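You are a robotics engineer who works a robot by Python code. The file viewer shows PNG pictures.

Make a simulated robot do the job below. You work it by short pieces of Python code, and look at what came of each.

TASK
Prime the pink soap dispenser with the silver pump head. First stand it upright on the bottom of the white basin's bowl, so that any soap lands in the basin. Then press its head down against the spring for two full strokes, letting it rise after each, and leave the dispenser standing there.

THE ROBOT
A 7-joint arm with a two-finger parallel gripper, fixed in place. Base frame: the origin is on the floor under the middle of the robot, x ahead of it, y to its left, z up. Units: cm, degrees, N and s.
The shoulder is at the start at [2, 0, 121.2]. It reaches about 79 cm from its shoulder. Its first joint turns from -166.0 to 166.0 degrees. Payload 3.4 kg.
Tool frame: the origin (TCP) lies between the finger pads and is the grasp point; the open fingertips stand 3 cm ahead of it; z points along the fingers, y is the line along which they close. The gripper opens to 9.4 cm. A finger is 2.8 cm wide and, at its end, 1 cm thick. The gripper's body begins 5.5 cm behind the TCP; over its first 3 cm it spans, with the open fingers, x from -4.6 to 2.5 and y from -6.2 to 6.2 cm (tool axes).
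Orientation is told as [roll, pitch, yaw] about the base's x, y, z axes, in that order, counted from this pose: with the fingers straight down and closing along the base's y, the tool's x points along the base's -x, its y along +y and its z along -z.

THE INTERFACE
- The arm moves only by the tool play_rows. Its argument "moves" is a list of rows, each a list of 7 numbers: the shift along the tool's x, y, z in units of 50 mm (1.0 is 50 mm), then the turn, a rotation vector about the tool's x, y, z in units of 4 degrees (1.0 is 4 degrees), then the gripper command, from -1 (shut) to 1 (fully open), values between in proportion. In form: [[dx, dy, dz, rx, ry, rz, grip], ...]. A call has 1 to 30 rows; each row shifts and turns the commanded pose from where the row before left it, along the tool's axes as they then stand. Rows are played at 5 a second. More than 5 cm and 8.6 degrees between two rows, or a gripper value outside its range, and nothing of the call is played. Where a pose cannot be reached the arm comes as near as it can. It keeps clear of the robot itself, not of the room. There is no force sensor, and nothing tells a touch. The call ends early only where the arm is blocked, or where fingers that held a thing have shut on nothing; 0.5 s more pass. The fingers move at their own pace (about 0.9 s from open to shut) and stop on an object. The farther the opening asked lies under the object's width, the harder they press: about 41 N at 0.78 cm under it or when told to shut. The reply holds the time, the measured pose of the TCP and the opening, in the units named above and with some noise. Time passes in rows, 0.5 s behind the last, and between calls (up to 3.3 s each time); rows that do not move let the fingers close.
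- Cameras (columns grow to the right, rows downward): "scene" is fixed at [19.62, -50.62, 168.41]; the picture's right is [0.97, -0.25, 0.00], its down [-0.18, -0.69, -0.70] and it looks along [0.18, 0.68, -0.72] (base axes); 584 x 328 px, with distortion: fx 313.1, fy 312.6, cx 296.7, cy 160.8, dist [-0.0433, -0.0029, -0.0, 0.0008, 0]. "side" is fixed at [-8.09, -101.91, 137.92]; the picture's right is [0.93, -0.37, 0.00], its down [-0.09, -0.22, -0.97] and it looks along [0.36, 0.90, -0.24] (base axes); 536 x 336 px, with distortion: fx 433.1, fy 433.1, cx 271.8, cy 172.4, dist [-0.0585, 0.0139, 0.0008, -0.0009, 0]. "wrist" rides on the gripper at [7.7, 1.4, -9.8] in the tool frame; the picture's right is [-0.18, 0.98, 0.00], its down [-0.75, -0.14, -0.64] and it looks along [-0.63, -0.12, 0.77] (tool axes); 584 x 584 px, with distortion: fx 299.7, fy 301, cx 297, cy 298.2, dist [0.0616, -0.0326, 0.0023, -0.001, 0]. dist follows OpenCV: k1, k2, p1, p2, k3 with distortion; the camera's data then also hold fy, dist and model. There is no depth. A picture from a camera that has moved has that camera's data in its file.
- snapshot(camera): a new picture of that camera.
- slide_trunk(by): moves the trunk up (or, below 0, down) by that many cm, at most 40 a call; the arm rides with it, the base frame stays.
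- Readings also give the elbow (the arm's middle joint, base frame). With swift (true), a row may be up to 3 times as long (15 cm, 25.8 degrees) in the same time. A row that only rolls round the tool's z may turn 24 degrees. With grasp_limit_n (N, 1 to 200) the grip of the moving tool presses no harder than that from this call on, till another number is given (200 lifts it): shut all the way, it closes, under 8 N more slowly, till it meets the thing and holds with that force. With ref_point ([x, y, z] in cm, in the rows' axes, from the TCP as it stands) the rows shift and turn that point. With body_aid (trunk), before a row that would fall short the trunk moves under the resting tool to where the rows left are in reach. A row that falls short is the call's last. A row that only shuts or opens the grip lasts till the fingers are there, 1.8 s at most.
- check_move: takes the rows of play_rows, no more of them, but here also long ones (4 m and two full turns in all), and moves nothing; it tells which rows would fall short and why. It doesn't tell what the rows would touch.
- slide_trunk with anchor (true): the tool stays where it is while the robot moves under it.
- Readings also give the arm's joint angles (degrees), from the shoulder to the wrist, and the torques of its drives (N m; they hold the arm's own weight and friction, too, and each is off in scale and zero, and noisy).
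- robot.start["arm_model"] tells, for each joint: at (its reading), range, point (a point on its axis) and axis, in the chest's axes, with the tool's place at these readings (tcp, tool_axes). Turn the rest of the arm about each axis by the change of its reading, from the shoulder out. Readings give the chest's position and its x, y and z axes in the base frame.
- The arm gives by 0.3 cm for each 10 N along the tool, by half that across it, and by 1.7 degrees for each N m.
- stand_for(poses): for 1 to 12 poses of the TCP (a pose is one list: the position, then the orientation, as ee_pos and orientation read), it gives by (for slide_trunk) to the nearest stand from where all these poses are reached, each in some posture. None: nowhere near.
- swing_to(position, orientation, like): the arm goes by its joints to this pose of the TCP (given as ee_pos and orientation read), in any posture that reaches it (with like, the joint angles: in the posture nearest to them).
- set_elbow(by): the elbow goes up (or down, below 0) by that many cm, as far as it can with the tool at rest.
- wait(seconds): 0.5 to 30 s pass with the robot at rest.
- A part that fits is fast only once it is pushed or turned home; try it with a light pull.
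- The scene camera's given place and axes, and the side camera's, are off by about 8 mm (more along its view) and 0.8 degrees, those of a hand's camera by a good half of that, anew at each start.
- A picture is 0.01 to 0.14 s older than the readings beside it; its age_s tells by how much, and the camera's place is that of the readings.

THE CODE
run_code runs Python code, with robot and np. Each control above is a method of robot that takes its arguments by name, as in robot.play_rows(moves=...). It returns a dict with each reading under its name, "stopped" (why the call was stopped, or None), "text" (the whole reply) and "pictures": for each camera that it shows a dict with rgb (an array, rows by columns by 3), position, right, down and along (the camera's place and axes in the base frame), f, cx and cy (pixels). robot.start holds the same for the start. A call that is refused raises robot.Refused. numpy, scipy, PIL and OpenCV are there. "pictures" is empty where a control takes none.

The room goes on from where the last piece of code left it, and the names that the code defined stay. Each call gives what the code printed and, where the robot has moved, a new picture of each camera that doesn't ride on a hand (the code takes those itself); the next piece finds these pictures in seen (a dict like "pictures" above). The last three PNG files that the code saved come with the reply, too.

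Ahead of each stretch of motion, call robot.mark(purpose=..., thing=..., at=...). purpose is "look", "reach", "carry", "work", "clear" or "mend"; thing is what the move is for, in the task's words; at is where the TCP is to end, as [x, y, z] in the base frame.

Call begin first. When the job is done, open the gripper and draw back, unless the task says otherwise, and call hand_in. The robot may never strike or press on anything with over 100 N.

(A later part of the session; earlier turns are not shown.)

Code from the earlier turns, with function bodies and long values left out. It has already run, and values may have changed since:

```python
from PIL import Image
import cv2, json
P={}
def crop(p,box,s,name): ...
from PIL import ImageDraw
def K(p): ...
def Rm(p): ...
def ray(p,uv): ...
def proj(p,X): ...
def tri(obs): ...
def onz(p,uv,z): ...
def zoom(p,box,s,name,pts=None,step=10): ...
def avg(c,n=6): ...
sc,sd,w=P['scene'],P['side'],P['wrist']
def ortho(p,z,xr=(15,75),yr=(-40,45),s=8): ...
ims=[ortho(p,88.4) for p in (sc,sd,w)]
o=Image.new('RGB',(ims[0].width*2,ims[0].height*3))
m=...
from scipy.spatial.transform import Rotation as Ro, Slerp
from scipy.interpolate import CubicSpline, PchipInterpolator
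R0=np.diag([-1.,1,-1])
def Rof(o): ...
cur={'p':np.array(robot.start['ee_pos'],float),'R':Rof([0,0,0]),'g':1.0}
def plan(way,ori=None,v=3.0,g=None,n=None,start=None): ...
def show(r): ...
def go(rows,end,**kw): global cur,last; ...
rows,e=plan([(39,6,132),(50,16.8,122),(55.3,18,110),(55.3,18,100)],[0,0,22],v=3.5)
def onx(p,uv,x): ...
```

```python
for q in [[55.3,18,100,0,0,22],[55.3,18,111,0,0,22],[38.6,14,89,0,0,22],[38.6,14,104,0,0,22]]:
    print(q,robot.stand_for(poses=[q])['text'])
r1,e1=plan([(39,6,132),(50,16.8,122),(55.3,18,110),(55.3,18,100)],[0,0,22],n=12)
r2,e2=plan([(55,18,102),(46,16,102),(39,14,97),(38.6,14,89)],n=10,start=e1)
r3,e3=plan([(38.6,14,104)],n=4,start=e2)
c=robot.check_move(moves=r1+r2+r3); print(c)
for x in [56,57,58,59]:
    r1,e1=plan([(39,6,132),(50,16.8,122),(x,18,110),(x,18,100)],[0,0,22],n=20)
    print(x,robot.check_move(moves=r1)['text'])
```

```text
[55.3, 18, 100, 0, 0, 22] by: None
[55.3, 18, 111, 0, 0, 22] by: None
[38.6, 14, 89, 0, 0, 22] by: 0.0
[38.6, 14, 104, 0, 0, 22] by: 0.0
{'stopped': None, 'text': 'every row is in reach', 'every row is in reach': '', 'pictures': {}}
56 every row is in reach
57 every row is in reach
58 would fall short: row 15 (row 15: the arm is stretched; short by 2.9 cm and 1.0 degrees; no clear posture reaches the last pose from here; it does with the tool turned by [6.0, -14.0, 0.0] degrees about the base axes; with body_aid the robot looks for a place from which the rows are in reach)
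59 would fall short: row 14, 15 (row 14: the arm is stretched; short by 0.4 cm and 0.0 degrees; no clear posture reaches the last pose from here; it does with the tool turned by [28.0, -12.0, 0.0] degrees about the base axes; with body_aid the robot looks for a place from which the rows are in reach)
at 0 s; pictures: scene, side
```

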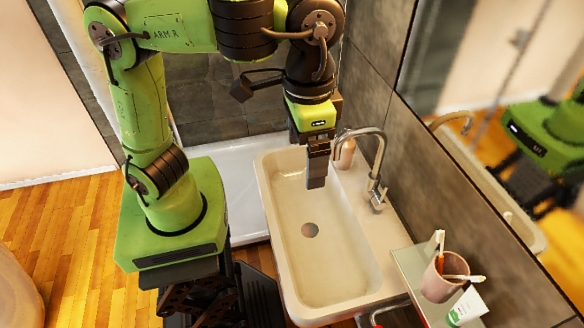

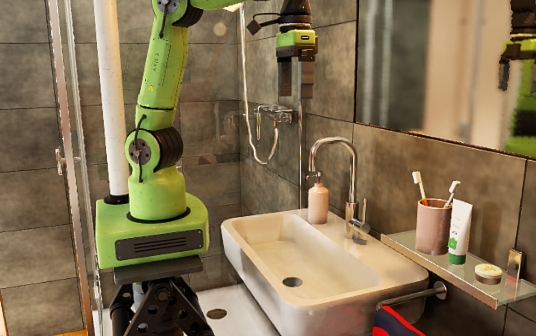

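```python
rows,e=plan([(37,5,131.5),(43,13.5,124),(48.5,15.4,115)],[0,0,22],v=3.6)
print(len(rows),robot.check_move(moves=rows)['text'])
robot.mark(purpose='reach',thing='pink soap dispenser',at=[55.3,18,100.2])
r=go(rows,e)
w1=avg('wrist'); sd1=avg('side'); sc1=avg('scene'); r1=r
print({k:v for k,v in w1.items() if k!='rgb'})
zoom(w1,(0,0,584,584),2,'a.png',step=40,pts=[[55.4,17.8,105.2],[55.4,17.8,101.4],[55.4,17.8,88.4],[38.4,1.5,78]])
zoom(sd1,(240,60,380,240),6,'b.png')
```

```text
18 every row is in reach
t 4.1
stopped None
ee_pos [48.55, 15.7, 114.88]
orientation [0.0, -0.1, 22.0]
opening 9.39
joint angles [-22.8, 42.9, -14.5, 70.8, -24.0, 65.2, 12.1]
joint torques [0.97, -17.88, -0.51, -5.42, 0.0, 0.01, 0.03]
elbow [24.64, 8.64, 142.54]
chest position [0.17, 0.19, 120.98]
{'position': array([ 40.72,  14.04, 124.81]), 'right': array([-1.980e-01,  9.802e-01, -4.000e-04]), 'down': array([0.7516, 0.1521, 0.6419]), 'along': array([ 0.6292,  0.1267, -0.7669]), 'f': 299.7, 'cx': 297.0, 'cy': 298.2, 'fy': 301.0, 'dist': array([ 0.0616, -0.0326,  0.0023, -0.001 ,  0.    ]), 'model': 'radial', 'age_s': 0.014}
at 4 s; pictures: scene, side, a.png, b.png
```

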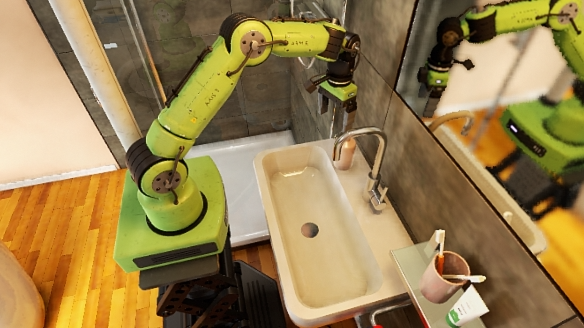

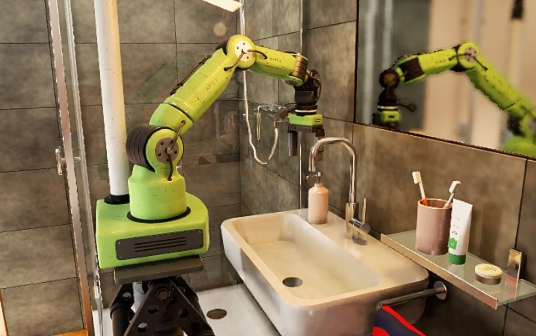

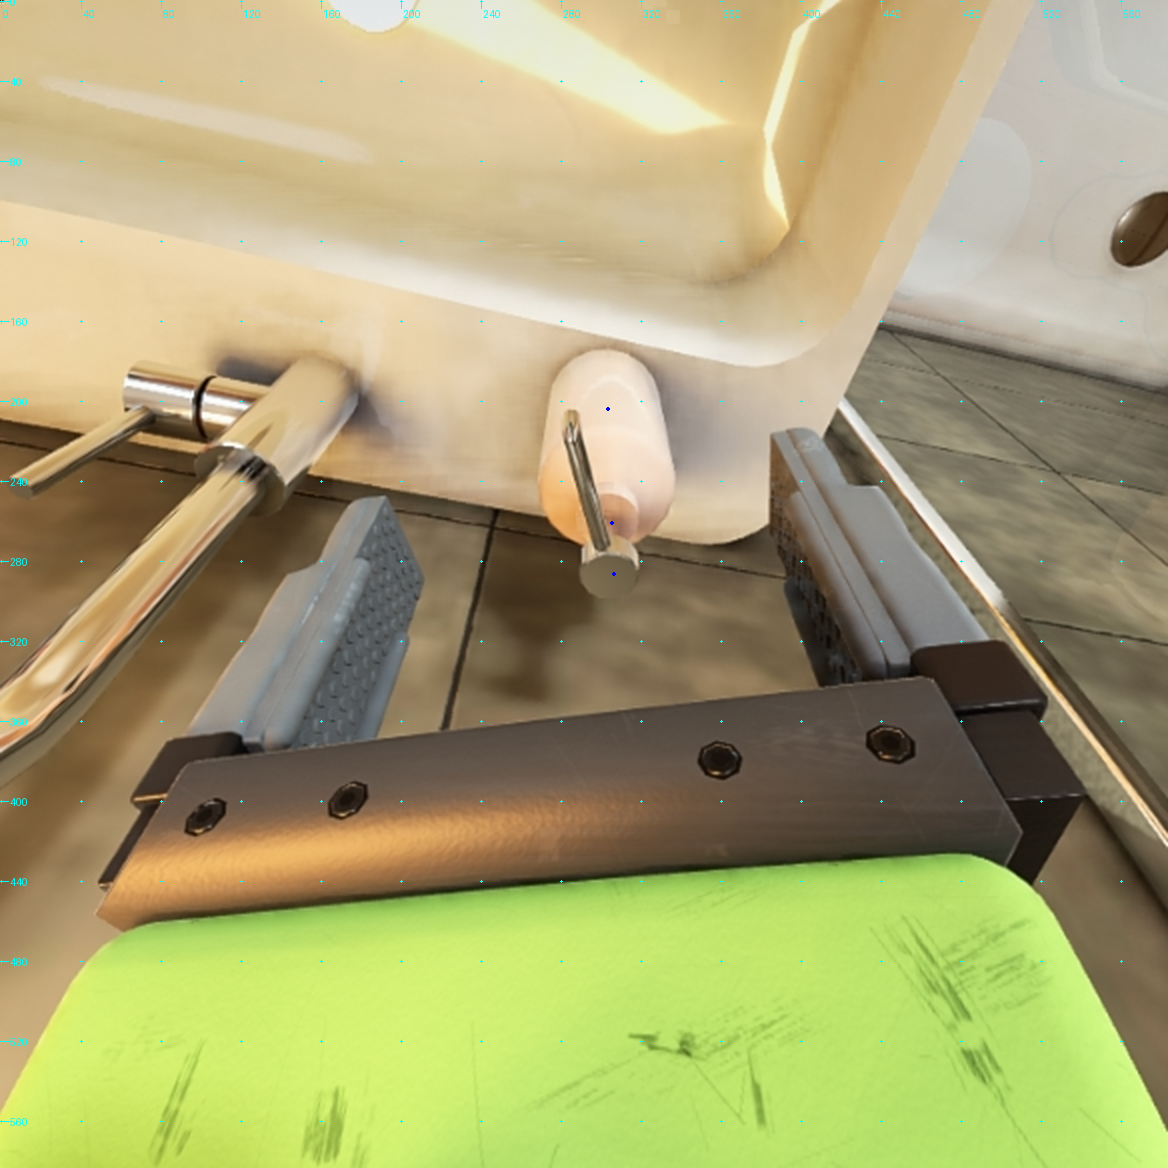

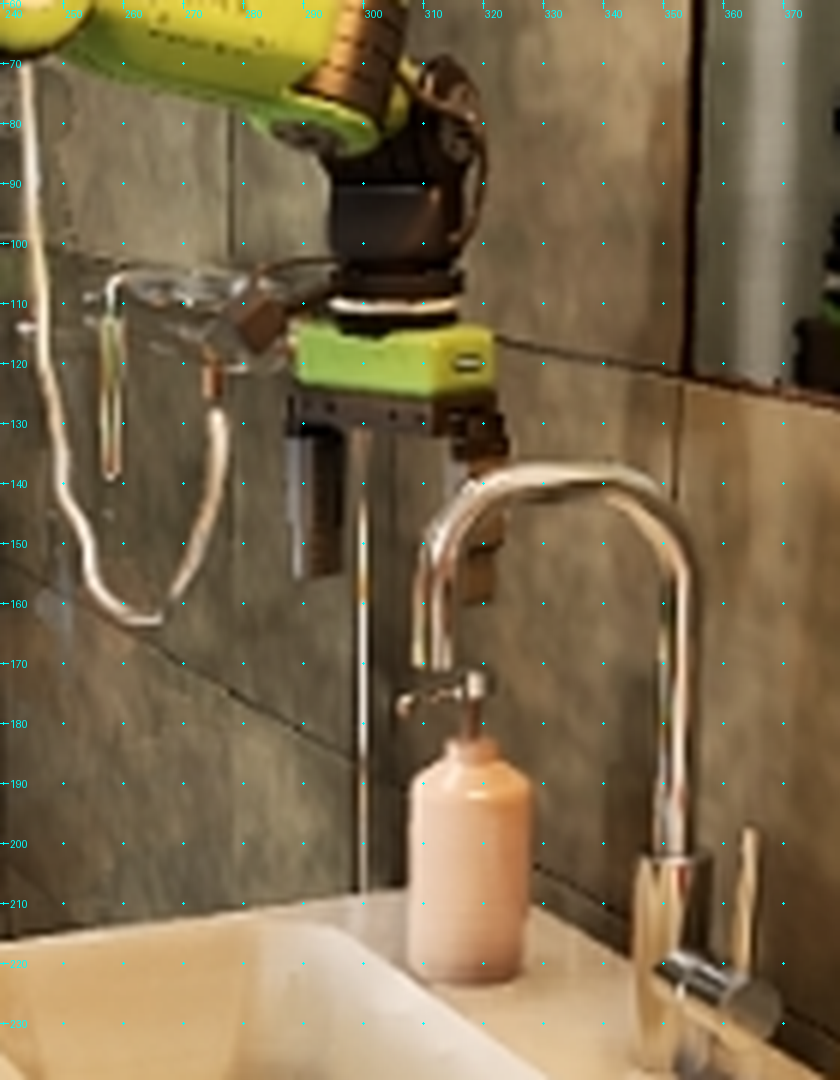

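```python
def toolpts(r,pts):
    return np.array(r['ee_pos'])+np.array(pts,float)@Rof(r['orientation']).T
def tips(r):
    h=r['opening']/2
    return toolpts(r,[[sx*1.4,sy*(h+t),3] for sx in(-1,1) for sy in (-1,1) for t in (0,1)]+[[2.5,y,-5.5] for y in np.arange(-6,6.1,1)])
def circ(c,rad,n=24): 
    a=np.linspace(0,2*np.pi,n,endpoint=False); return np.array(c)+np.c_[rad*np.cos(a),rad*np.sin(a),0*a]
zoom(w1,(255,165,355,310),8,'a.png')
zoom(sd1,(280,120,340,230),11,'b.png',pts=tips(r1))
zoom(w1,(140,190,480,400),4,'c.png',pts=tips(r1),step=20)
```

```text
at 4 s; pictures: a.png, b.png, c.png
```

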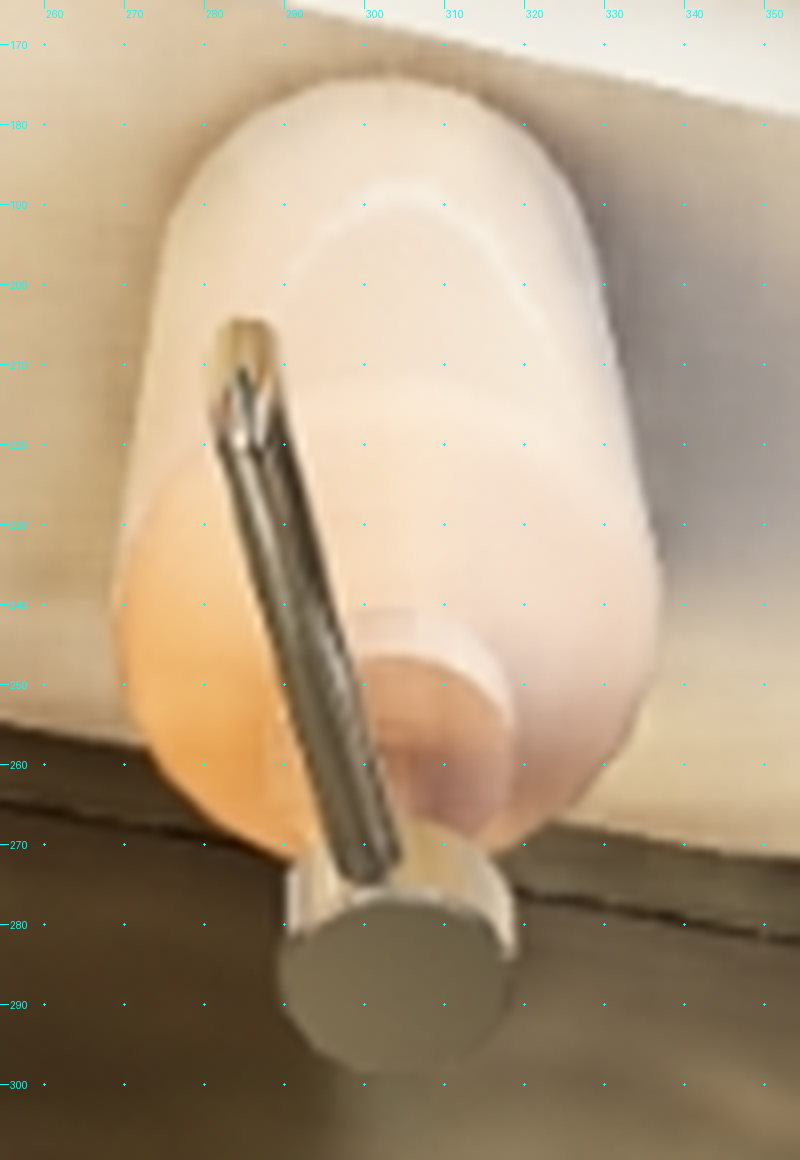

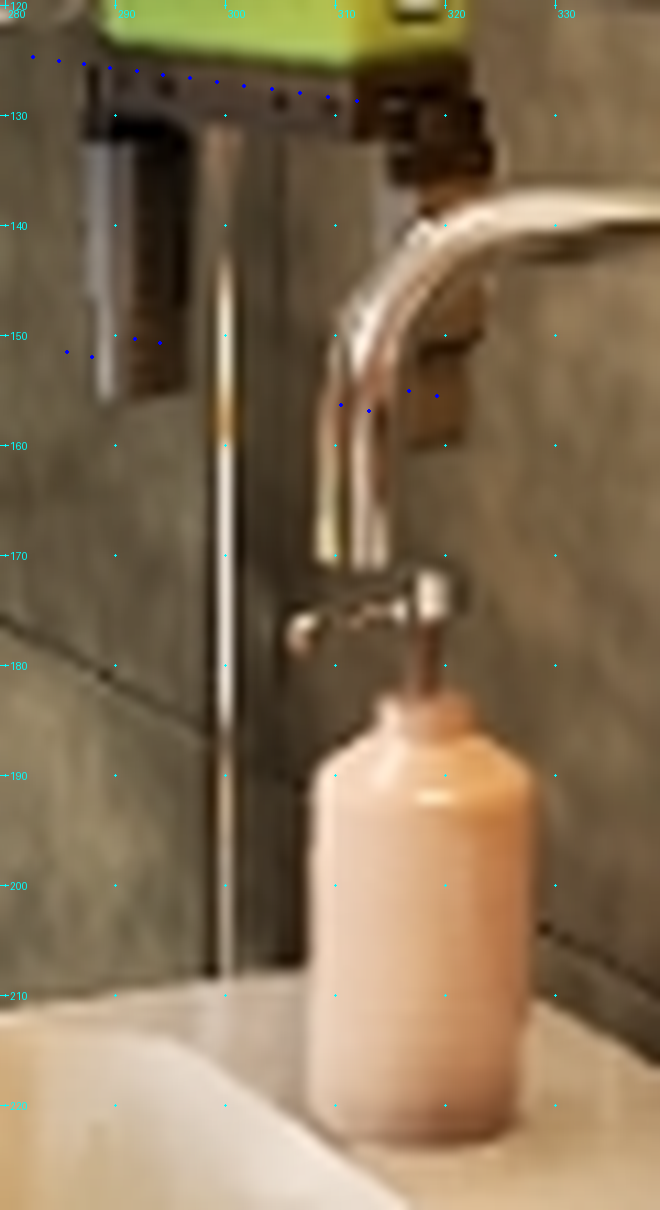

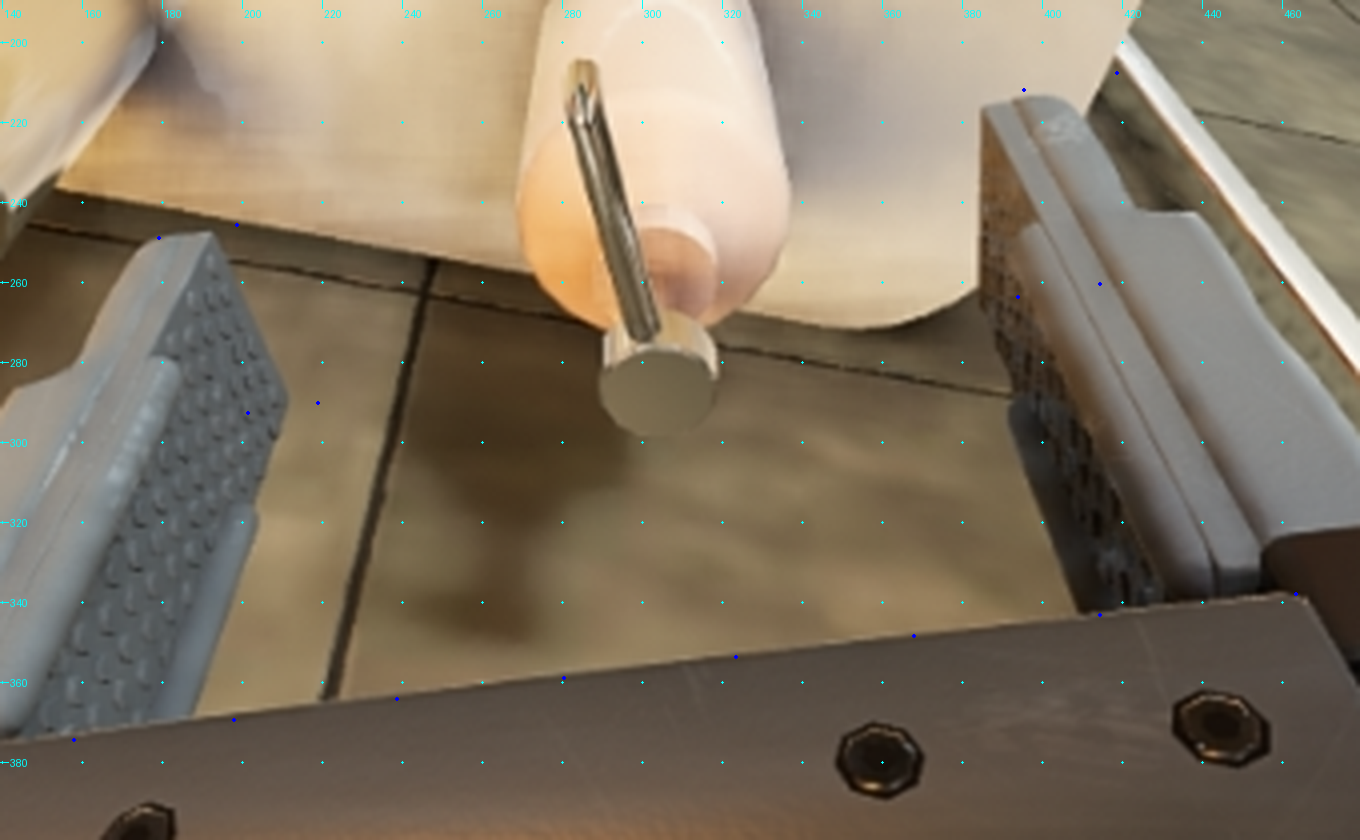

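```python
r0=robot.start
zoom(sd,(265,40,330,110),12,'a.png',pts=tips(r0))
zoom(sc,(285,130,345,200),12,'b.png',pts=tips(r0))
zoom(sc1,(305,85,375,180),12,'c.png',pts=tips(r1))
```

```text
at 4 s; pictures: a.png, b.png, c.png
```

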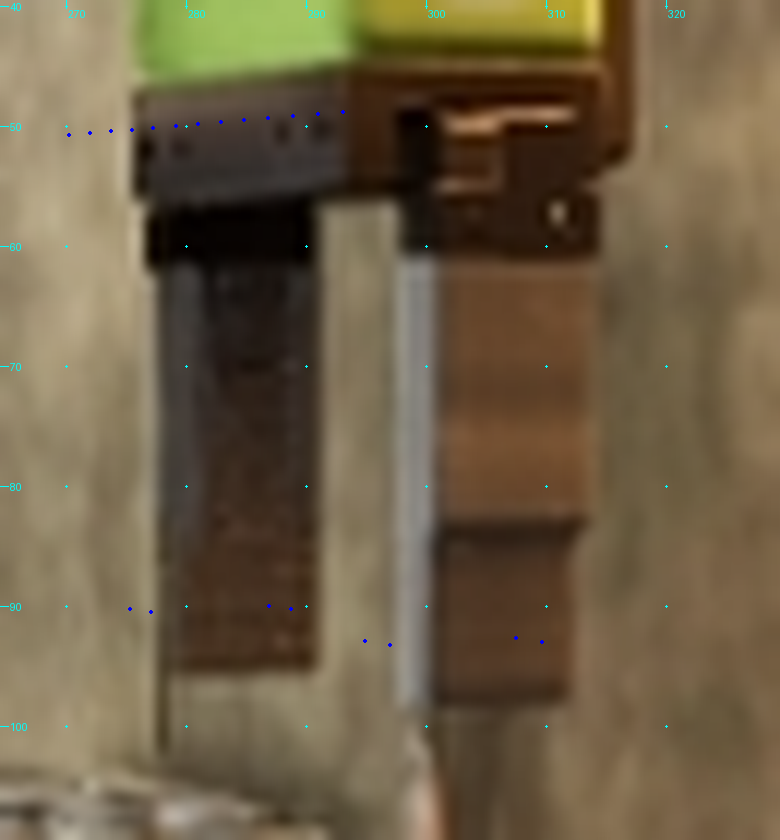

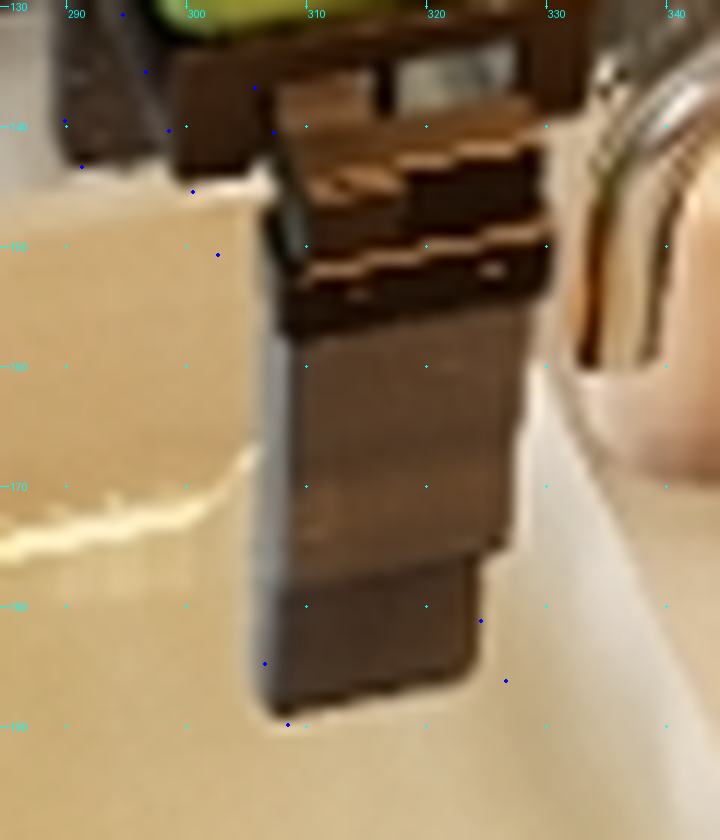

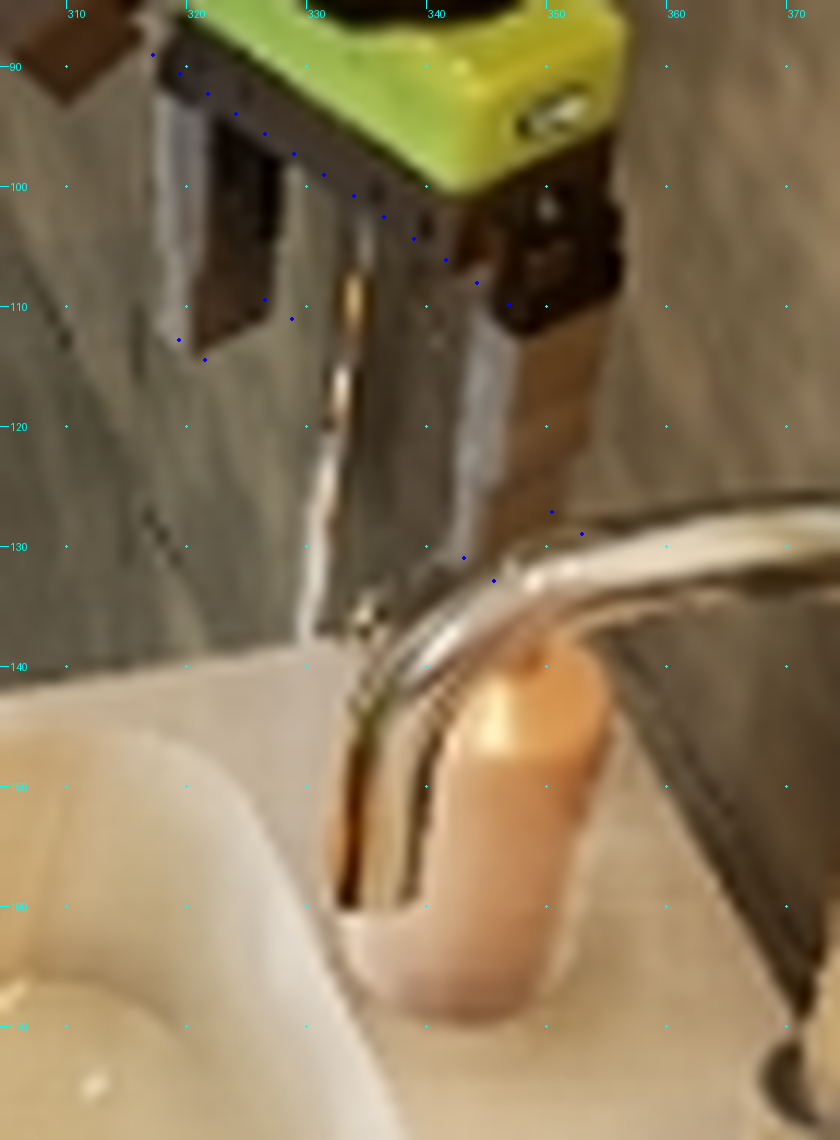

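```python
from scipy.optimize import least_squares
def corr(p,e):
    q=dict(p);R=Rm(p); q['position']=np.array(p['position'])+R.T@e[:3]
    Rn=Ro.from_rotvec(np.radians(e[3:])).as_matrix()@R; q['right'],q['down'],q['along']=Rn; return q
CI={'sc':0,'sd':1,'w':2}
# finger obs: cam, pic, reading, (sx, y), uv, sigma
FO=[('w',w1,r1,(1,-4.7),(192,247.5),2),('w',w1,r1,(-1,-4.7),(211.5,289),2),('w',w1,r1,(1,4.7),(385,216),2),('w',w1,r1,(-1,4.7),(384.3,265),2),
('sd',sd1,r1,(1,4.7),(290.5,155.8),.6),('sd',sd1,r1,(-1,4.7),(296.2,154.7),.6),('sd',sd1,r1,(-1,-5.6),(321.5,159.4),.6),
('sd',sd,r0,(-1,4.7),(291,95.3),.6),('sd',sd,r0,(-1,-5.6),(312,98),.6),('sd',sd,r0,(1,-5.6),(300.2,98.3),.6),
('sc',sc,r0,(1,-5.6),(307,189.7),.8),('sc',sc,r0,(-1,-5.6),(324,186),.8),('sc',sc,r0,(1,4.7),(290,143.5),.8),
('sc',sc1,r1,(1,4.7),(320.5,114),.6),('sc',sc1,r1,(-1,4.7),(327,111),.6)]
PO=[('head','sd',sd,(318.5,171.4),.6),('head','w',w,(548.5,263.3),.8),('head','w',w1,(304,287.3),1),
('collar','sd',sd,(318.2,183.2),.6),('collar','w',w,(533,250.5),1),('collar','w',w1,(303.6,259.5),1.5),
('noz','sd',sd,(306.8,179),.7),('noz','w',w,(536,230.5),1),('noz','w',w1,(285,207.5),1.5),
('base','sd',sd,(317.2,220.6),.8),('base','w',w,(495.5,218),2),('base','sc',sc,(342.8,163.5),1),
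('spout','sd',sd,(311.5,171),.7),('spout','w',w,(458,234),1.5),('spout','sc',sc,(335.8,159),1),
('drain','sd',sd,(291.9,281.5),.5),('drain','w',w,(397.3,126.6),.7),('drain','sc',sc,(309.4,229.6),.5),
('tapt','sd',sd,(351.7,201.8),.6),('tapt','sc',sc,(374,175),.6),('tapt','w',w1,(119.5,239),2),
('lev','sd',sd,(364.6,197.8),.6),('lev','sc',sc,(386,187),.6),('lev','w',w1,(10,243),2)]
def solve():
    names=sorted({o[0] for o in PO})
    X0=[tri([(o[2],o[3]) for o in PO if o[0]==n])[0] for n in names]
    def res(x):
        E=x[:18].reshape(3,6);a=x[18];X=x[19:].reshape(-1,3);out=[]
        for c,p,r,(sx,y),uv,s in FO: out+=list((proj(corr(p,E[CI[c]]),toolpts(r,[[sx*a,y,3]]))[0]-uv)/s)
        for n,c,p,uv,s in PO: out+=list((proj(corr(p,E[CI[c]]),X[names.index(n)])[0]-uv)/s)
        out+=list((E/np.array([[.6,.6,1,.6,.6,.6]]*2+[[.3,.3,.5,.35,.35,.35]])).ravel())+[(a-1.35)/.1]
        h=X[names.index('head')]
        for n in ('collar','base'): out+=list((X[names.index(n)][:2]-h[:2])/.05)
        return np.array(out)
    s=least_squares(res,np.r_[np.zeros(18),1.35,np.ravel(X0)])
    sig=np.sqrt(np.diag(np.linalg.inv(s.jac.T@s.jac)))
    print('chi2',2*s.cost,len(s.fun)-len(s.x),'max',abs(s.fun).max()); print(s.x[:18].reshape(3,6).round(2),s.x[18])
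    for i,n in enumerate(names): print(n,s.x[19+3*i:22+3*i].round(2),sig[19+3*i:22+3*i].round(2))
    return s.x[:18].reshape(3,6),dict(zip(names,s.x[19:].reshape(-1,3)))
E,X=solve()
cx,cy,hz=X['head']
model=np.vstack([circ([cx,cy,hz],1.15),circ([cx,cy,X['collar'][2]],1.4),circ([cx,cy,hz-6.3],3.3),circ([cx,cy,X['base'][2]],3.2)])
zoom(corr(w1,E[2]),(255,165,355,310),8,'a.png',pts=model)
zoom(corr(sd1,E[1]),(295,160,340,230),16,'b.png',pts=model)
zoom(corr(w,E[2]),(460,185,570,280),10,'c.png',pts=model)
```

```text
chi2 15.473923217986691 58 max 1.3069043084091805
[[ 0.11 -0.28 -0.51  0.27 -0.18  0.03]
 [-0.46 -0.48 -0.27 -0.35  0.18 -0.52]
 [ 0.29 -0.06 -0.25  0.14 -0.46  0.2 ]] 1.3312025572174362
base [54.55 17.89 89.91] [0.14 0.11 0.28]
collar [ 54.55  17.88 102.46] [0.14 0.1  0.19]
drain [37.99  1.72 78.93] [0.19 0.22 0.36]
head [ 54.55  17.88 106.36] [0.14 0.1  0.17]
lev [ 56.91  -5.08 103.59] [0.16 0.16 0.16]
noz [ 49.1   15.29 105.  ] [0.14 0.11 0.21]
spout [ 43.81   1.35 111.15] [0.2  0.24 0.24]
tapt [ 56.97   1.68 100.66] [0.17 0.16 0.18]
at 4 s; pictures: a.png, b.png, c.png
```

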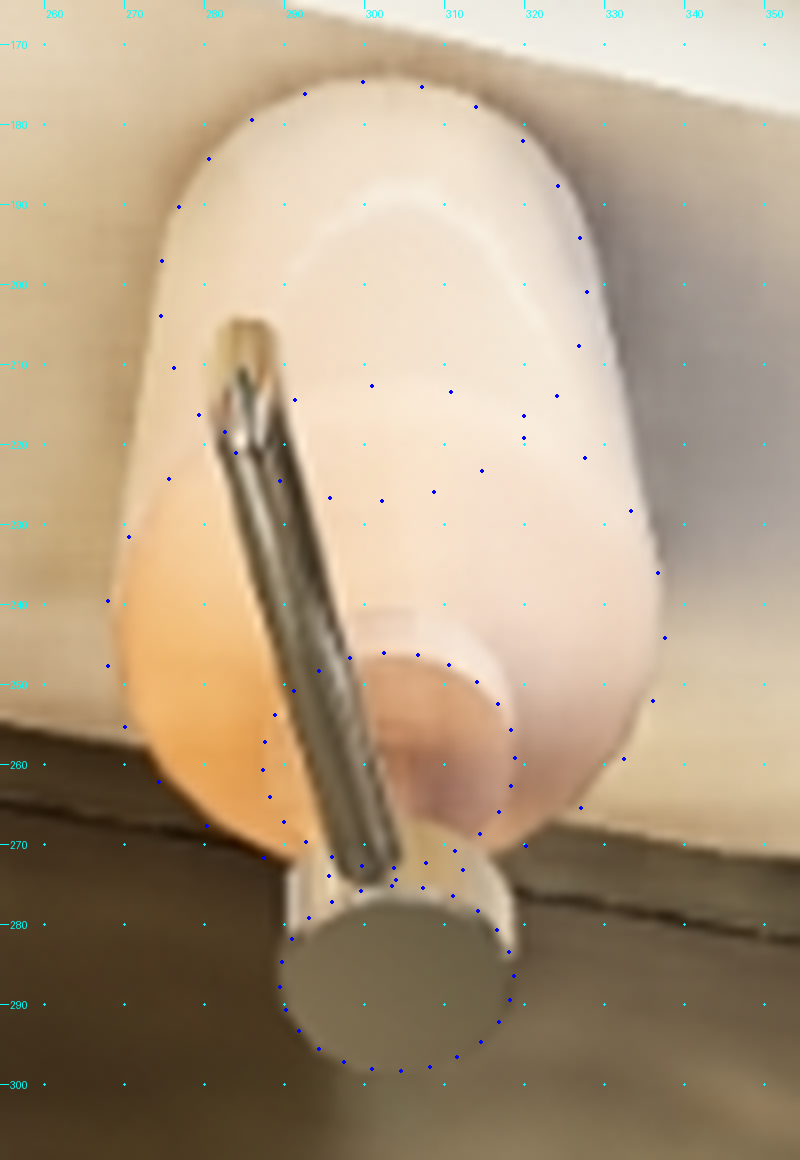

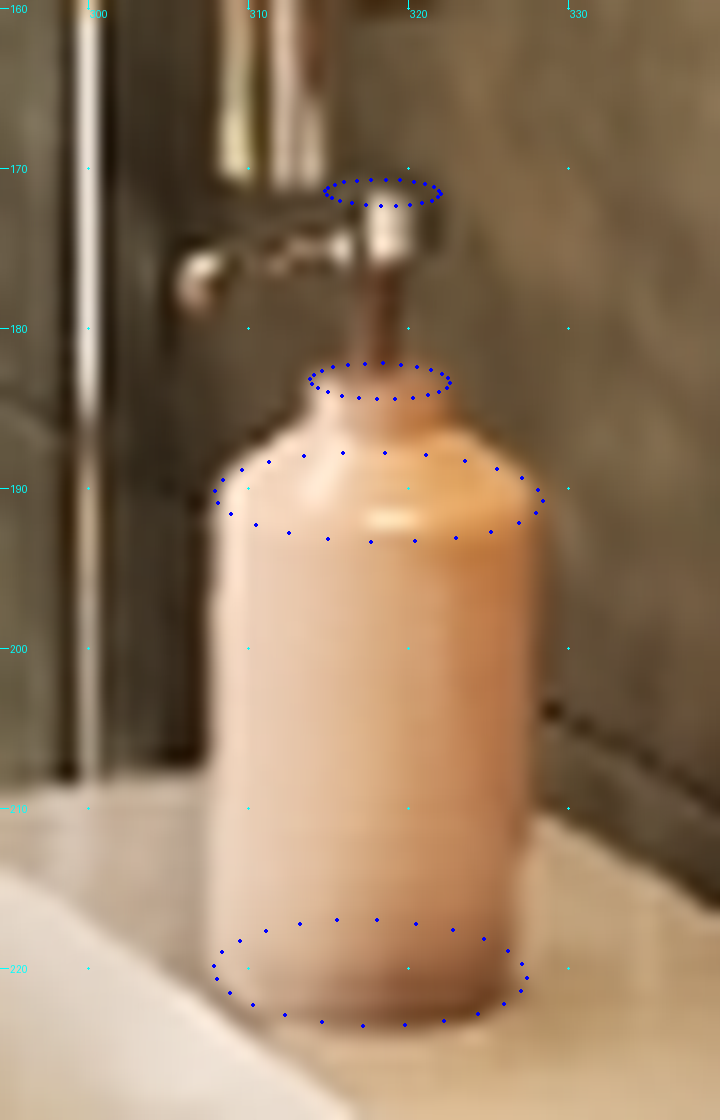

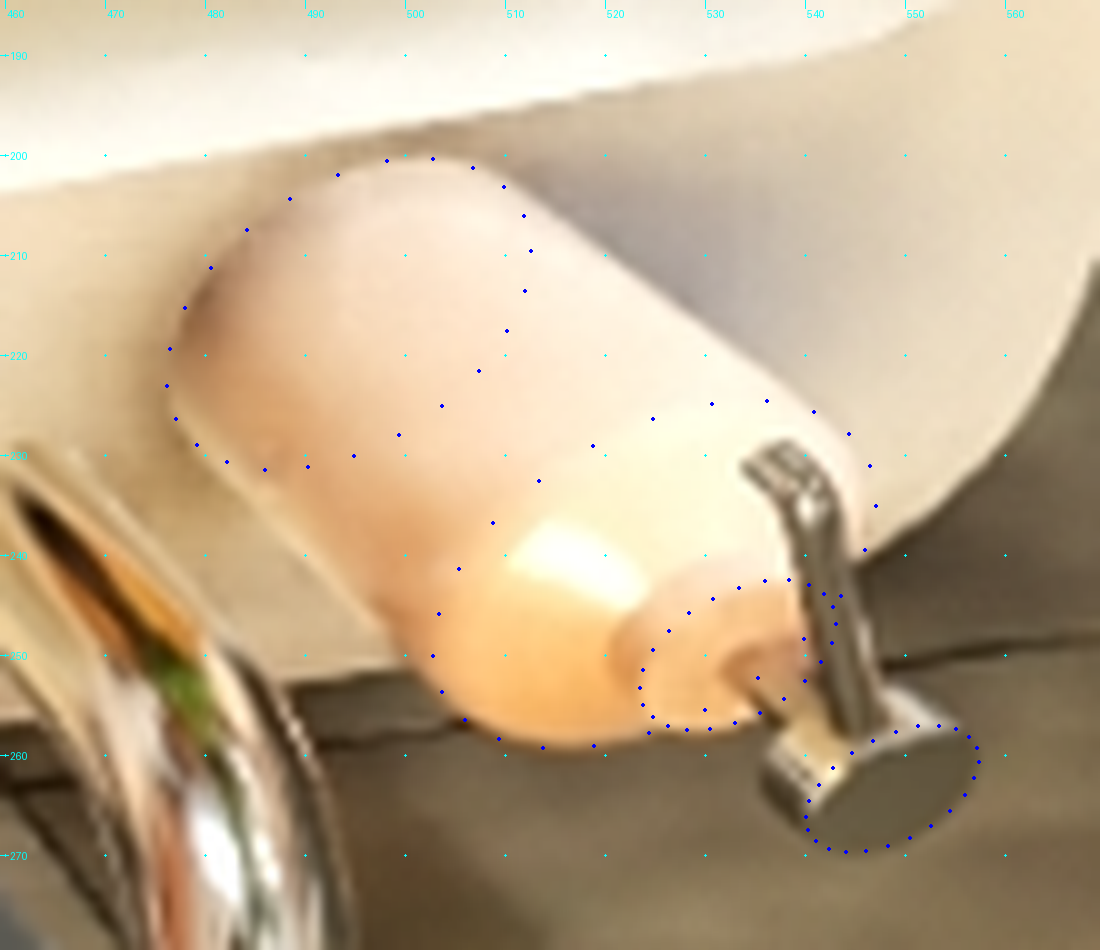

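```python
for i in range(3):
    s=robot.snapshot(camera='wrist'); print(s.get('ee_pos'),s['pictures']['wrist']['position'],s.get('t'))
rows,e=plan([(52.8,17.05,109),(54.5,17.75,104.5),(54.5,17.75,102.6)],v=2.4)
print(len(rows),robot.check_move(moves=rows)['text'])
robot.mark(purpose='reach',thing='pink soap dispenser',at=[54.55,17.9,101.4])
r2=go(rows,e)
w2=avg('wrist'); sd2=avg('side'); sc2=avg('scene')
zoom(corr(w2,E[2]),(0,0,584,584),2,'a.png',step=40,pts=model)
zoom(corr(sd2,E[1]),(285,145,350,230),13,'b.png',pts=tips(r2))
```

```text
None [ 40.72  14.04 124.81] None
None [ 40.72  14.04 124.81] None
None [ 40.72  14.04 124.81] None
8 every row is in reach
t 6.8
stopped None
ee_pos [54.44, 17.92, 102.71]
orientation [-0.1, 0.1, 21.8]
opening 9.39
joint angles [-19.8, 65.6, -9.6, 50.1, -19.8, 63.2, 11.7]
joint torques [0.34, -21.7, -0.18, -5.53, 0.02, 0.0, 0.0]
elbow [31.28, 9.99, 131.05]
chest position [0.21, 0.18, 120.98]
at 7 s; pictures: scene, side, a.png, b.png
```

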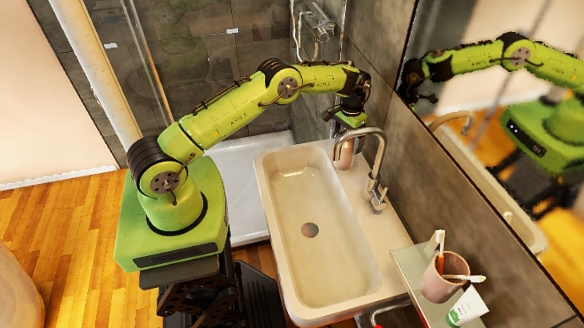

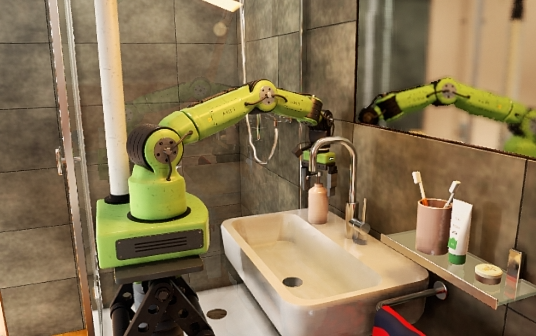

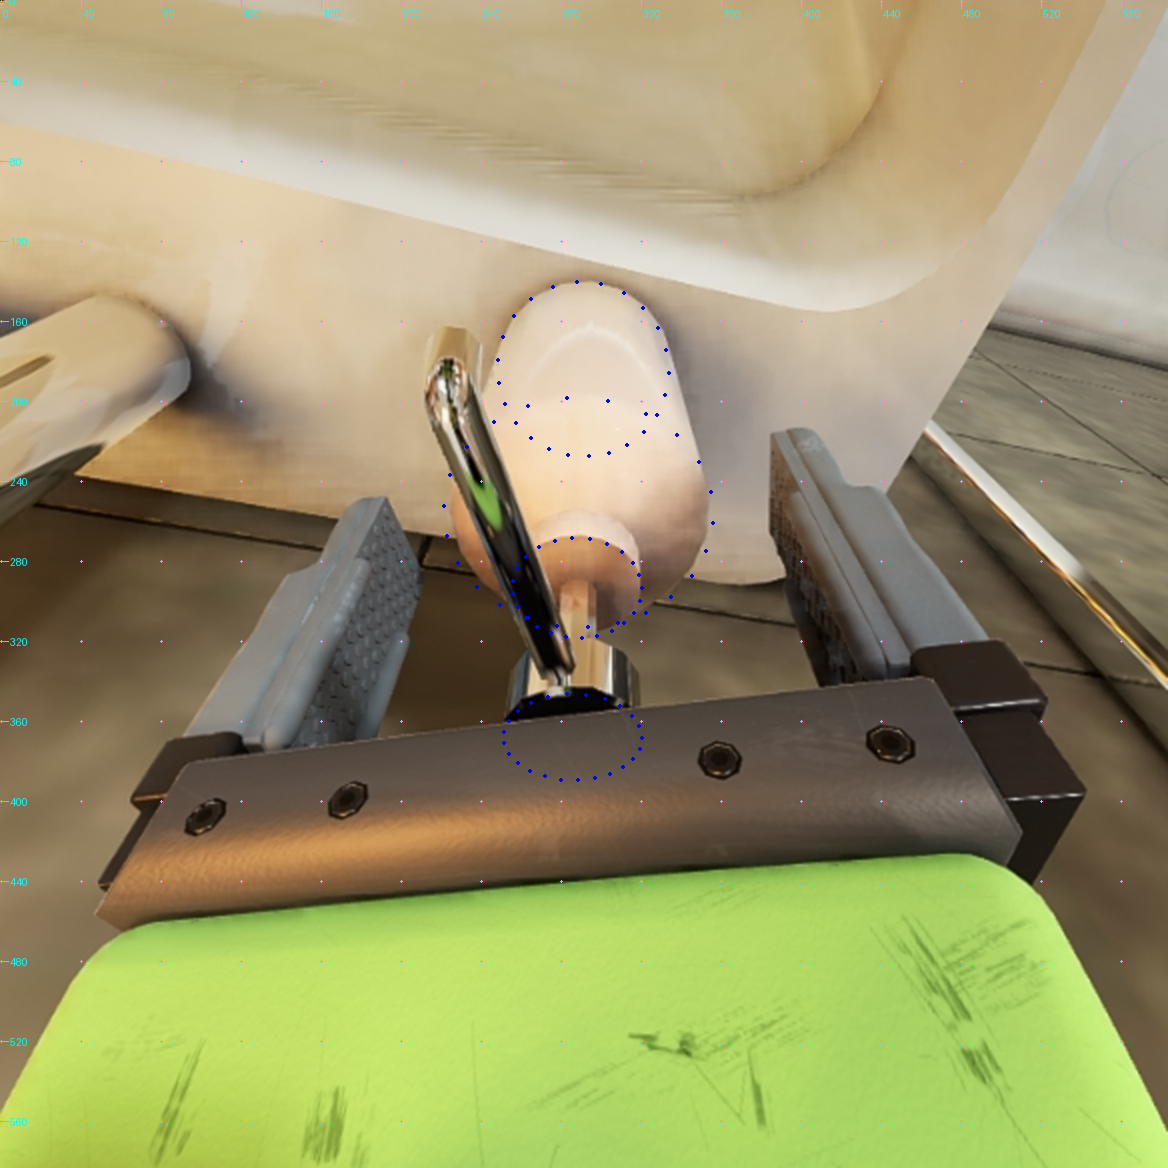

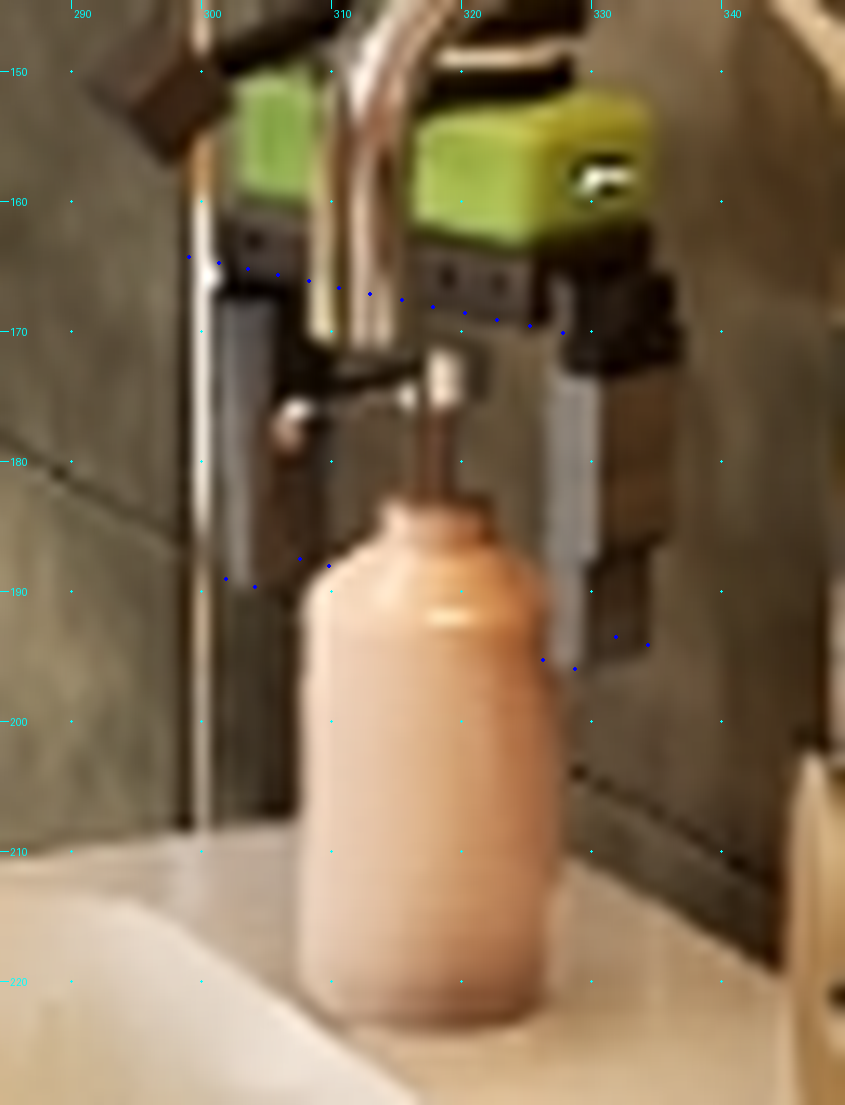

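```python
rows,e=plan([(54.55,17.75,101.3)],n=3,g=0.75)
rows+=[[0,0,0,0,0,0,-1]]; e['g']=-1
r3=go(rows,e,grasp_limit_n=30)
w3=avg('wrist'); sd3=avg('side')
zoom(corr(w3,E[2]),(0,0,584,584),2,'a.png',step=40,pts=model)
zoom(corr(sd3,E[1]),(285,145,350,230),13,'b.png',pts=tips(r3))
```

```text
t 9.5
stopped None
ee_pos [54.52, 17.88, 101.44]
orientation [0.1, 0.2, 22.0]
opening 6.52
joint angles [-19.7, 67.2, -9.5, 49.4, -19.5, 62.5, 11.4]
joint torques [0.74, -21.14, 0.22, -5.98, 0.17, -0.33, 0.02]
elbow [31.55, 9.89, 130.44]
chest position [0.18, 0.16, 120.98]
at 10 s; pictures: scene, side, a.png, b.png
```

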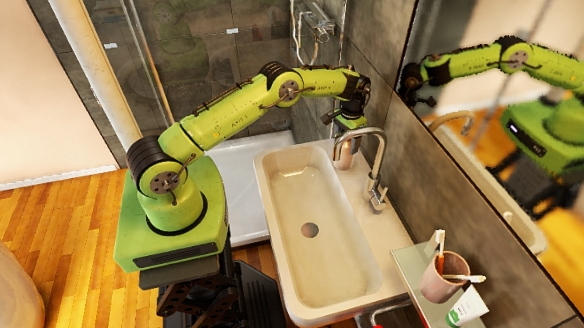

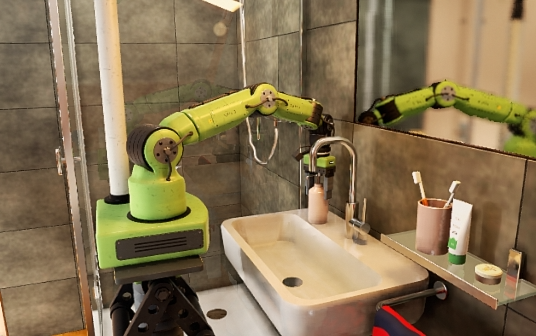

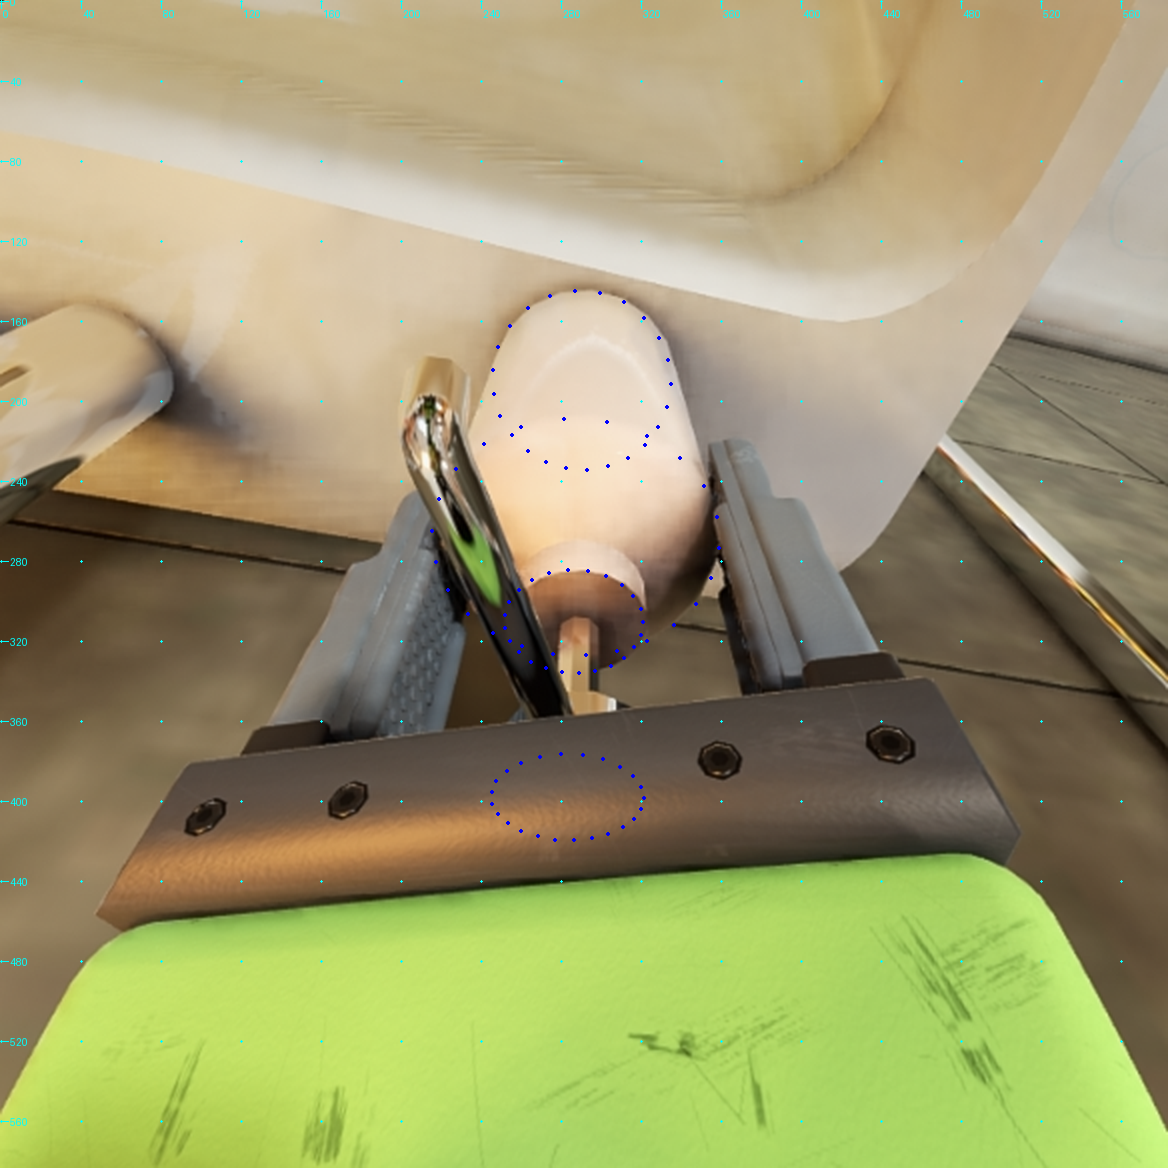

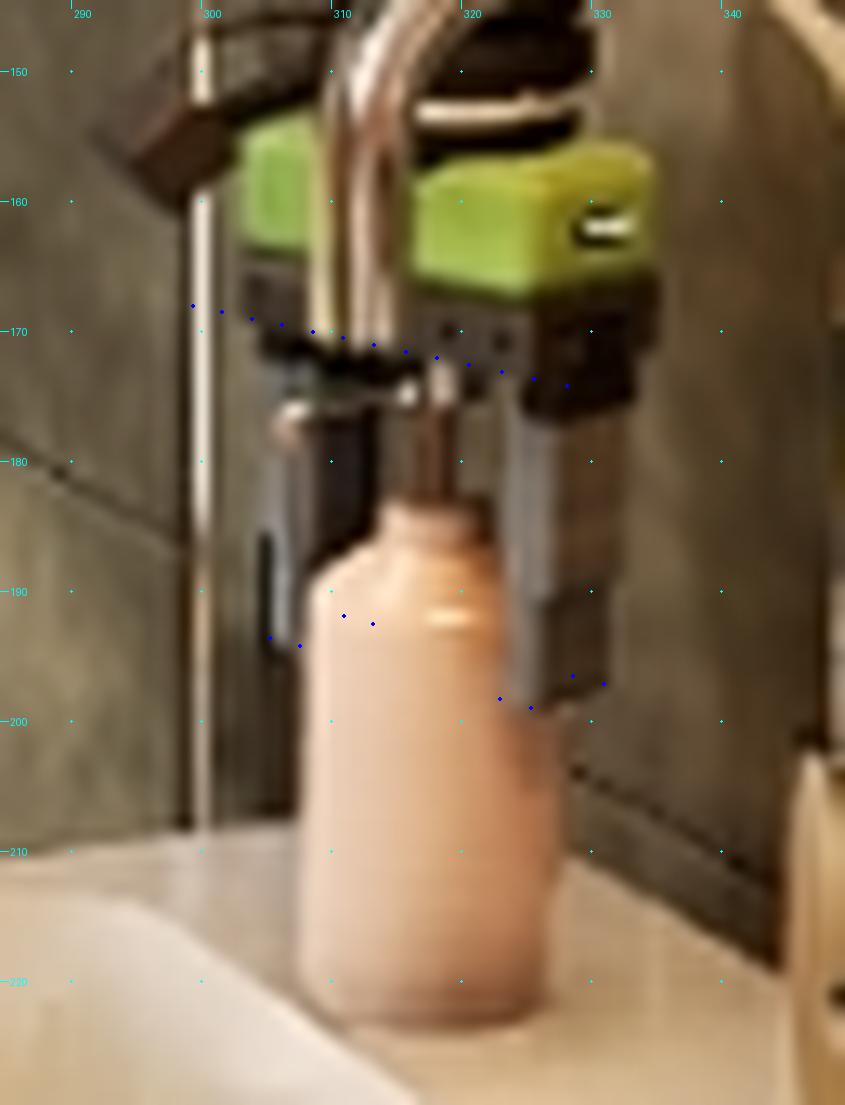

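```python
ims=[ortho(corr(p,E[i]),78.9,xr=(20,60),yr=(-30,35),s=12) for p,i in ((sc1,0),(sd1,1),(w,2),(w1,2))]
m=ims[0];o=Image.new('RGB',(m.width*2,m.height*2))
for i,m in enumerate(ims): o.paste(m,((i%2)*m.width,(i//2)*m.height))
o.save('a.png')
```

```text
at 10 s; pictures: a.png
```

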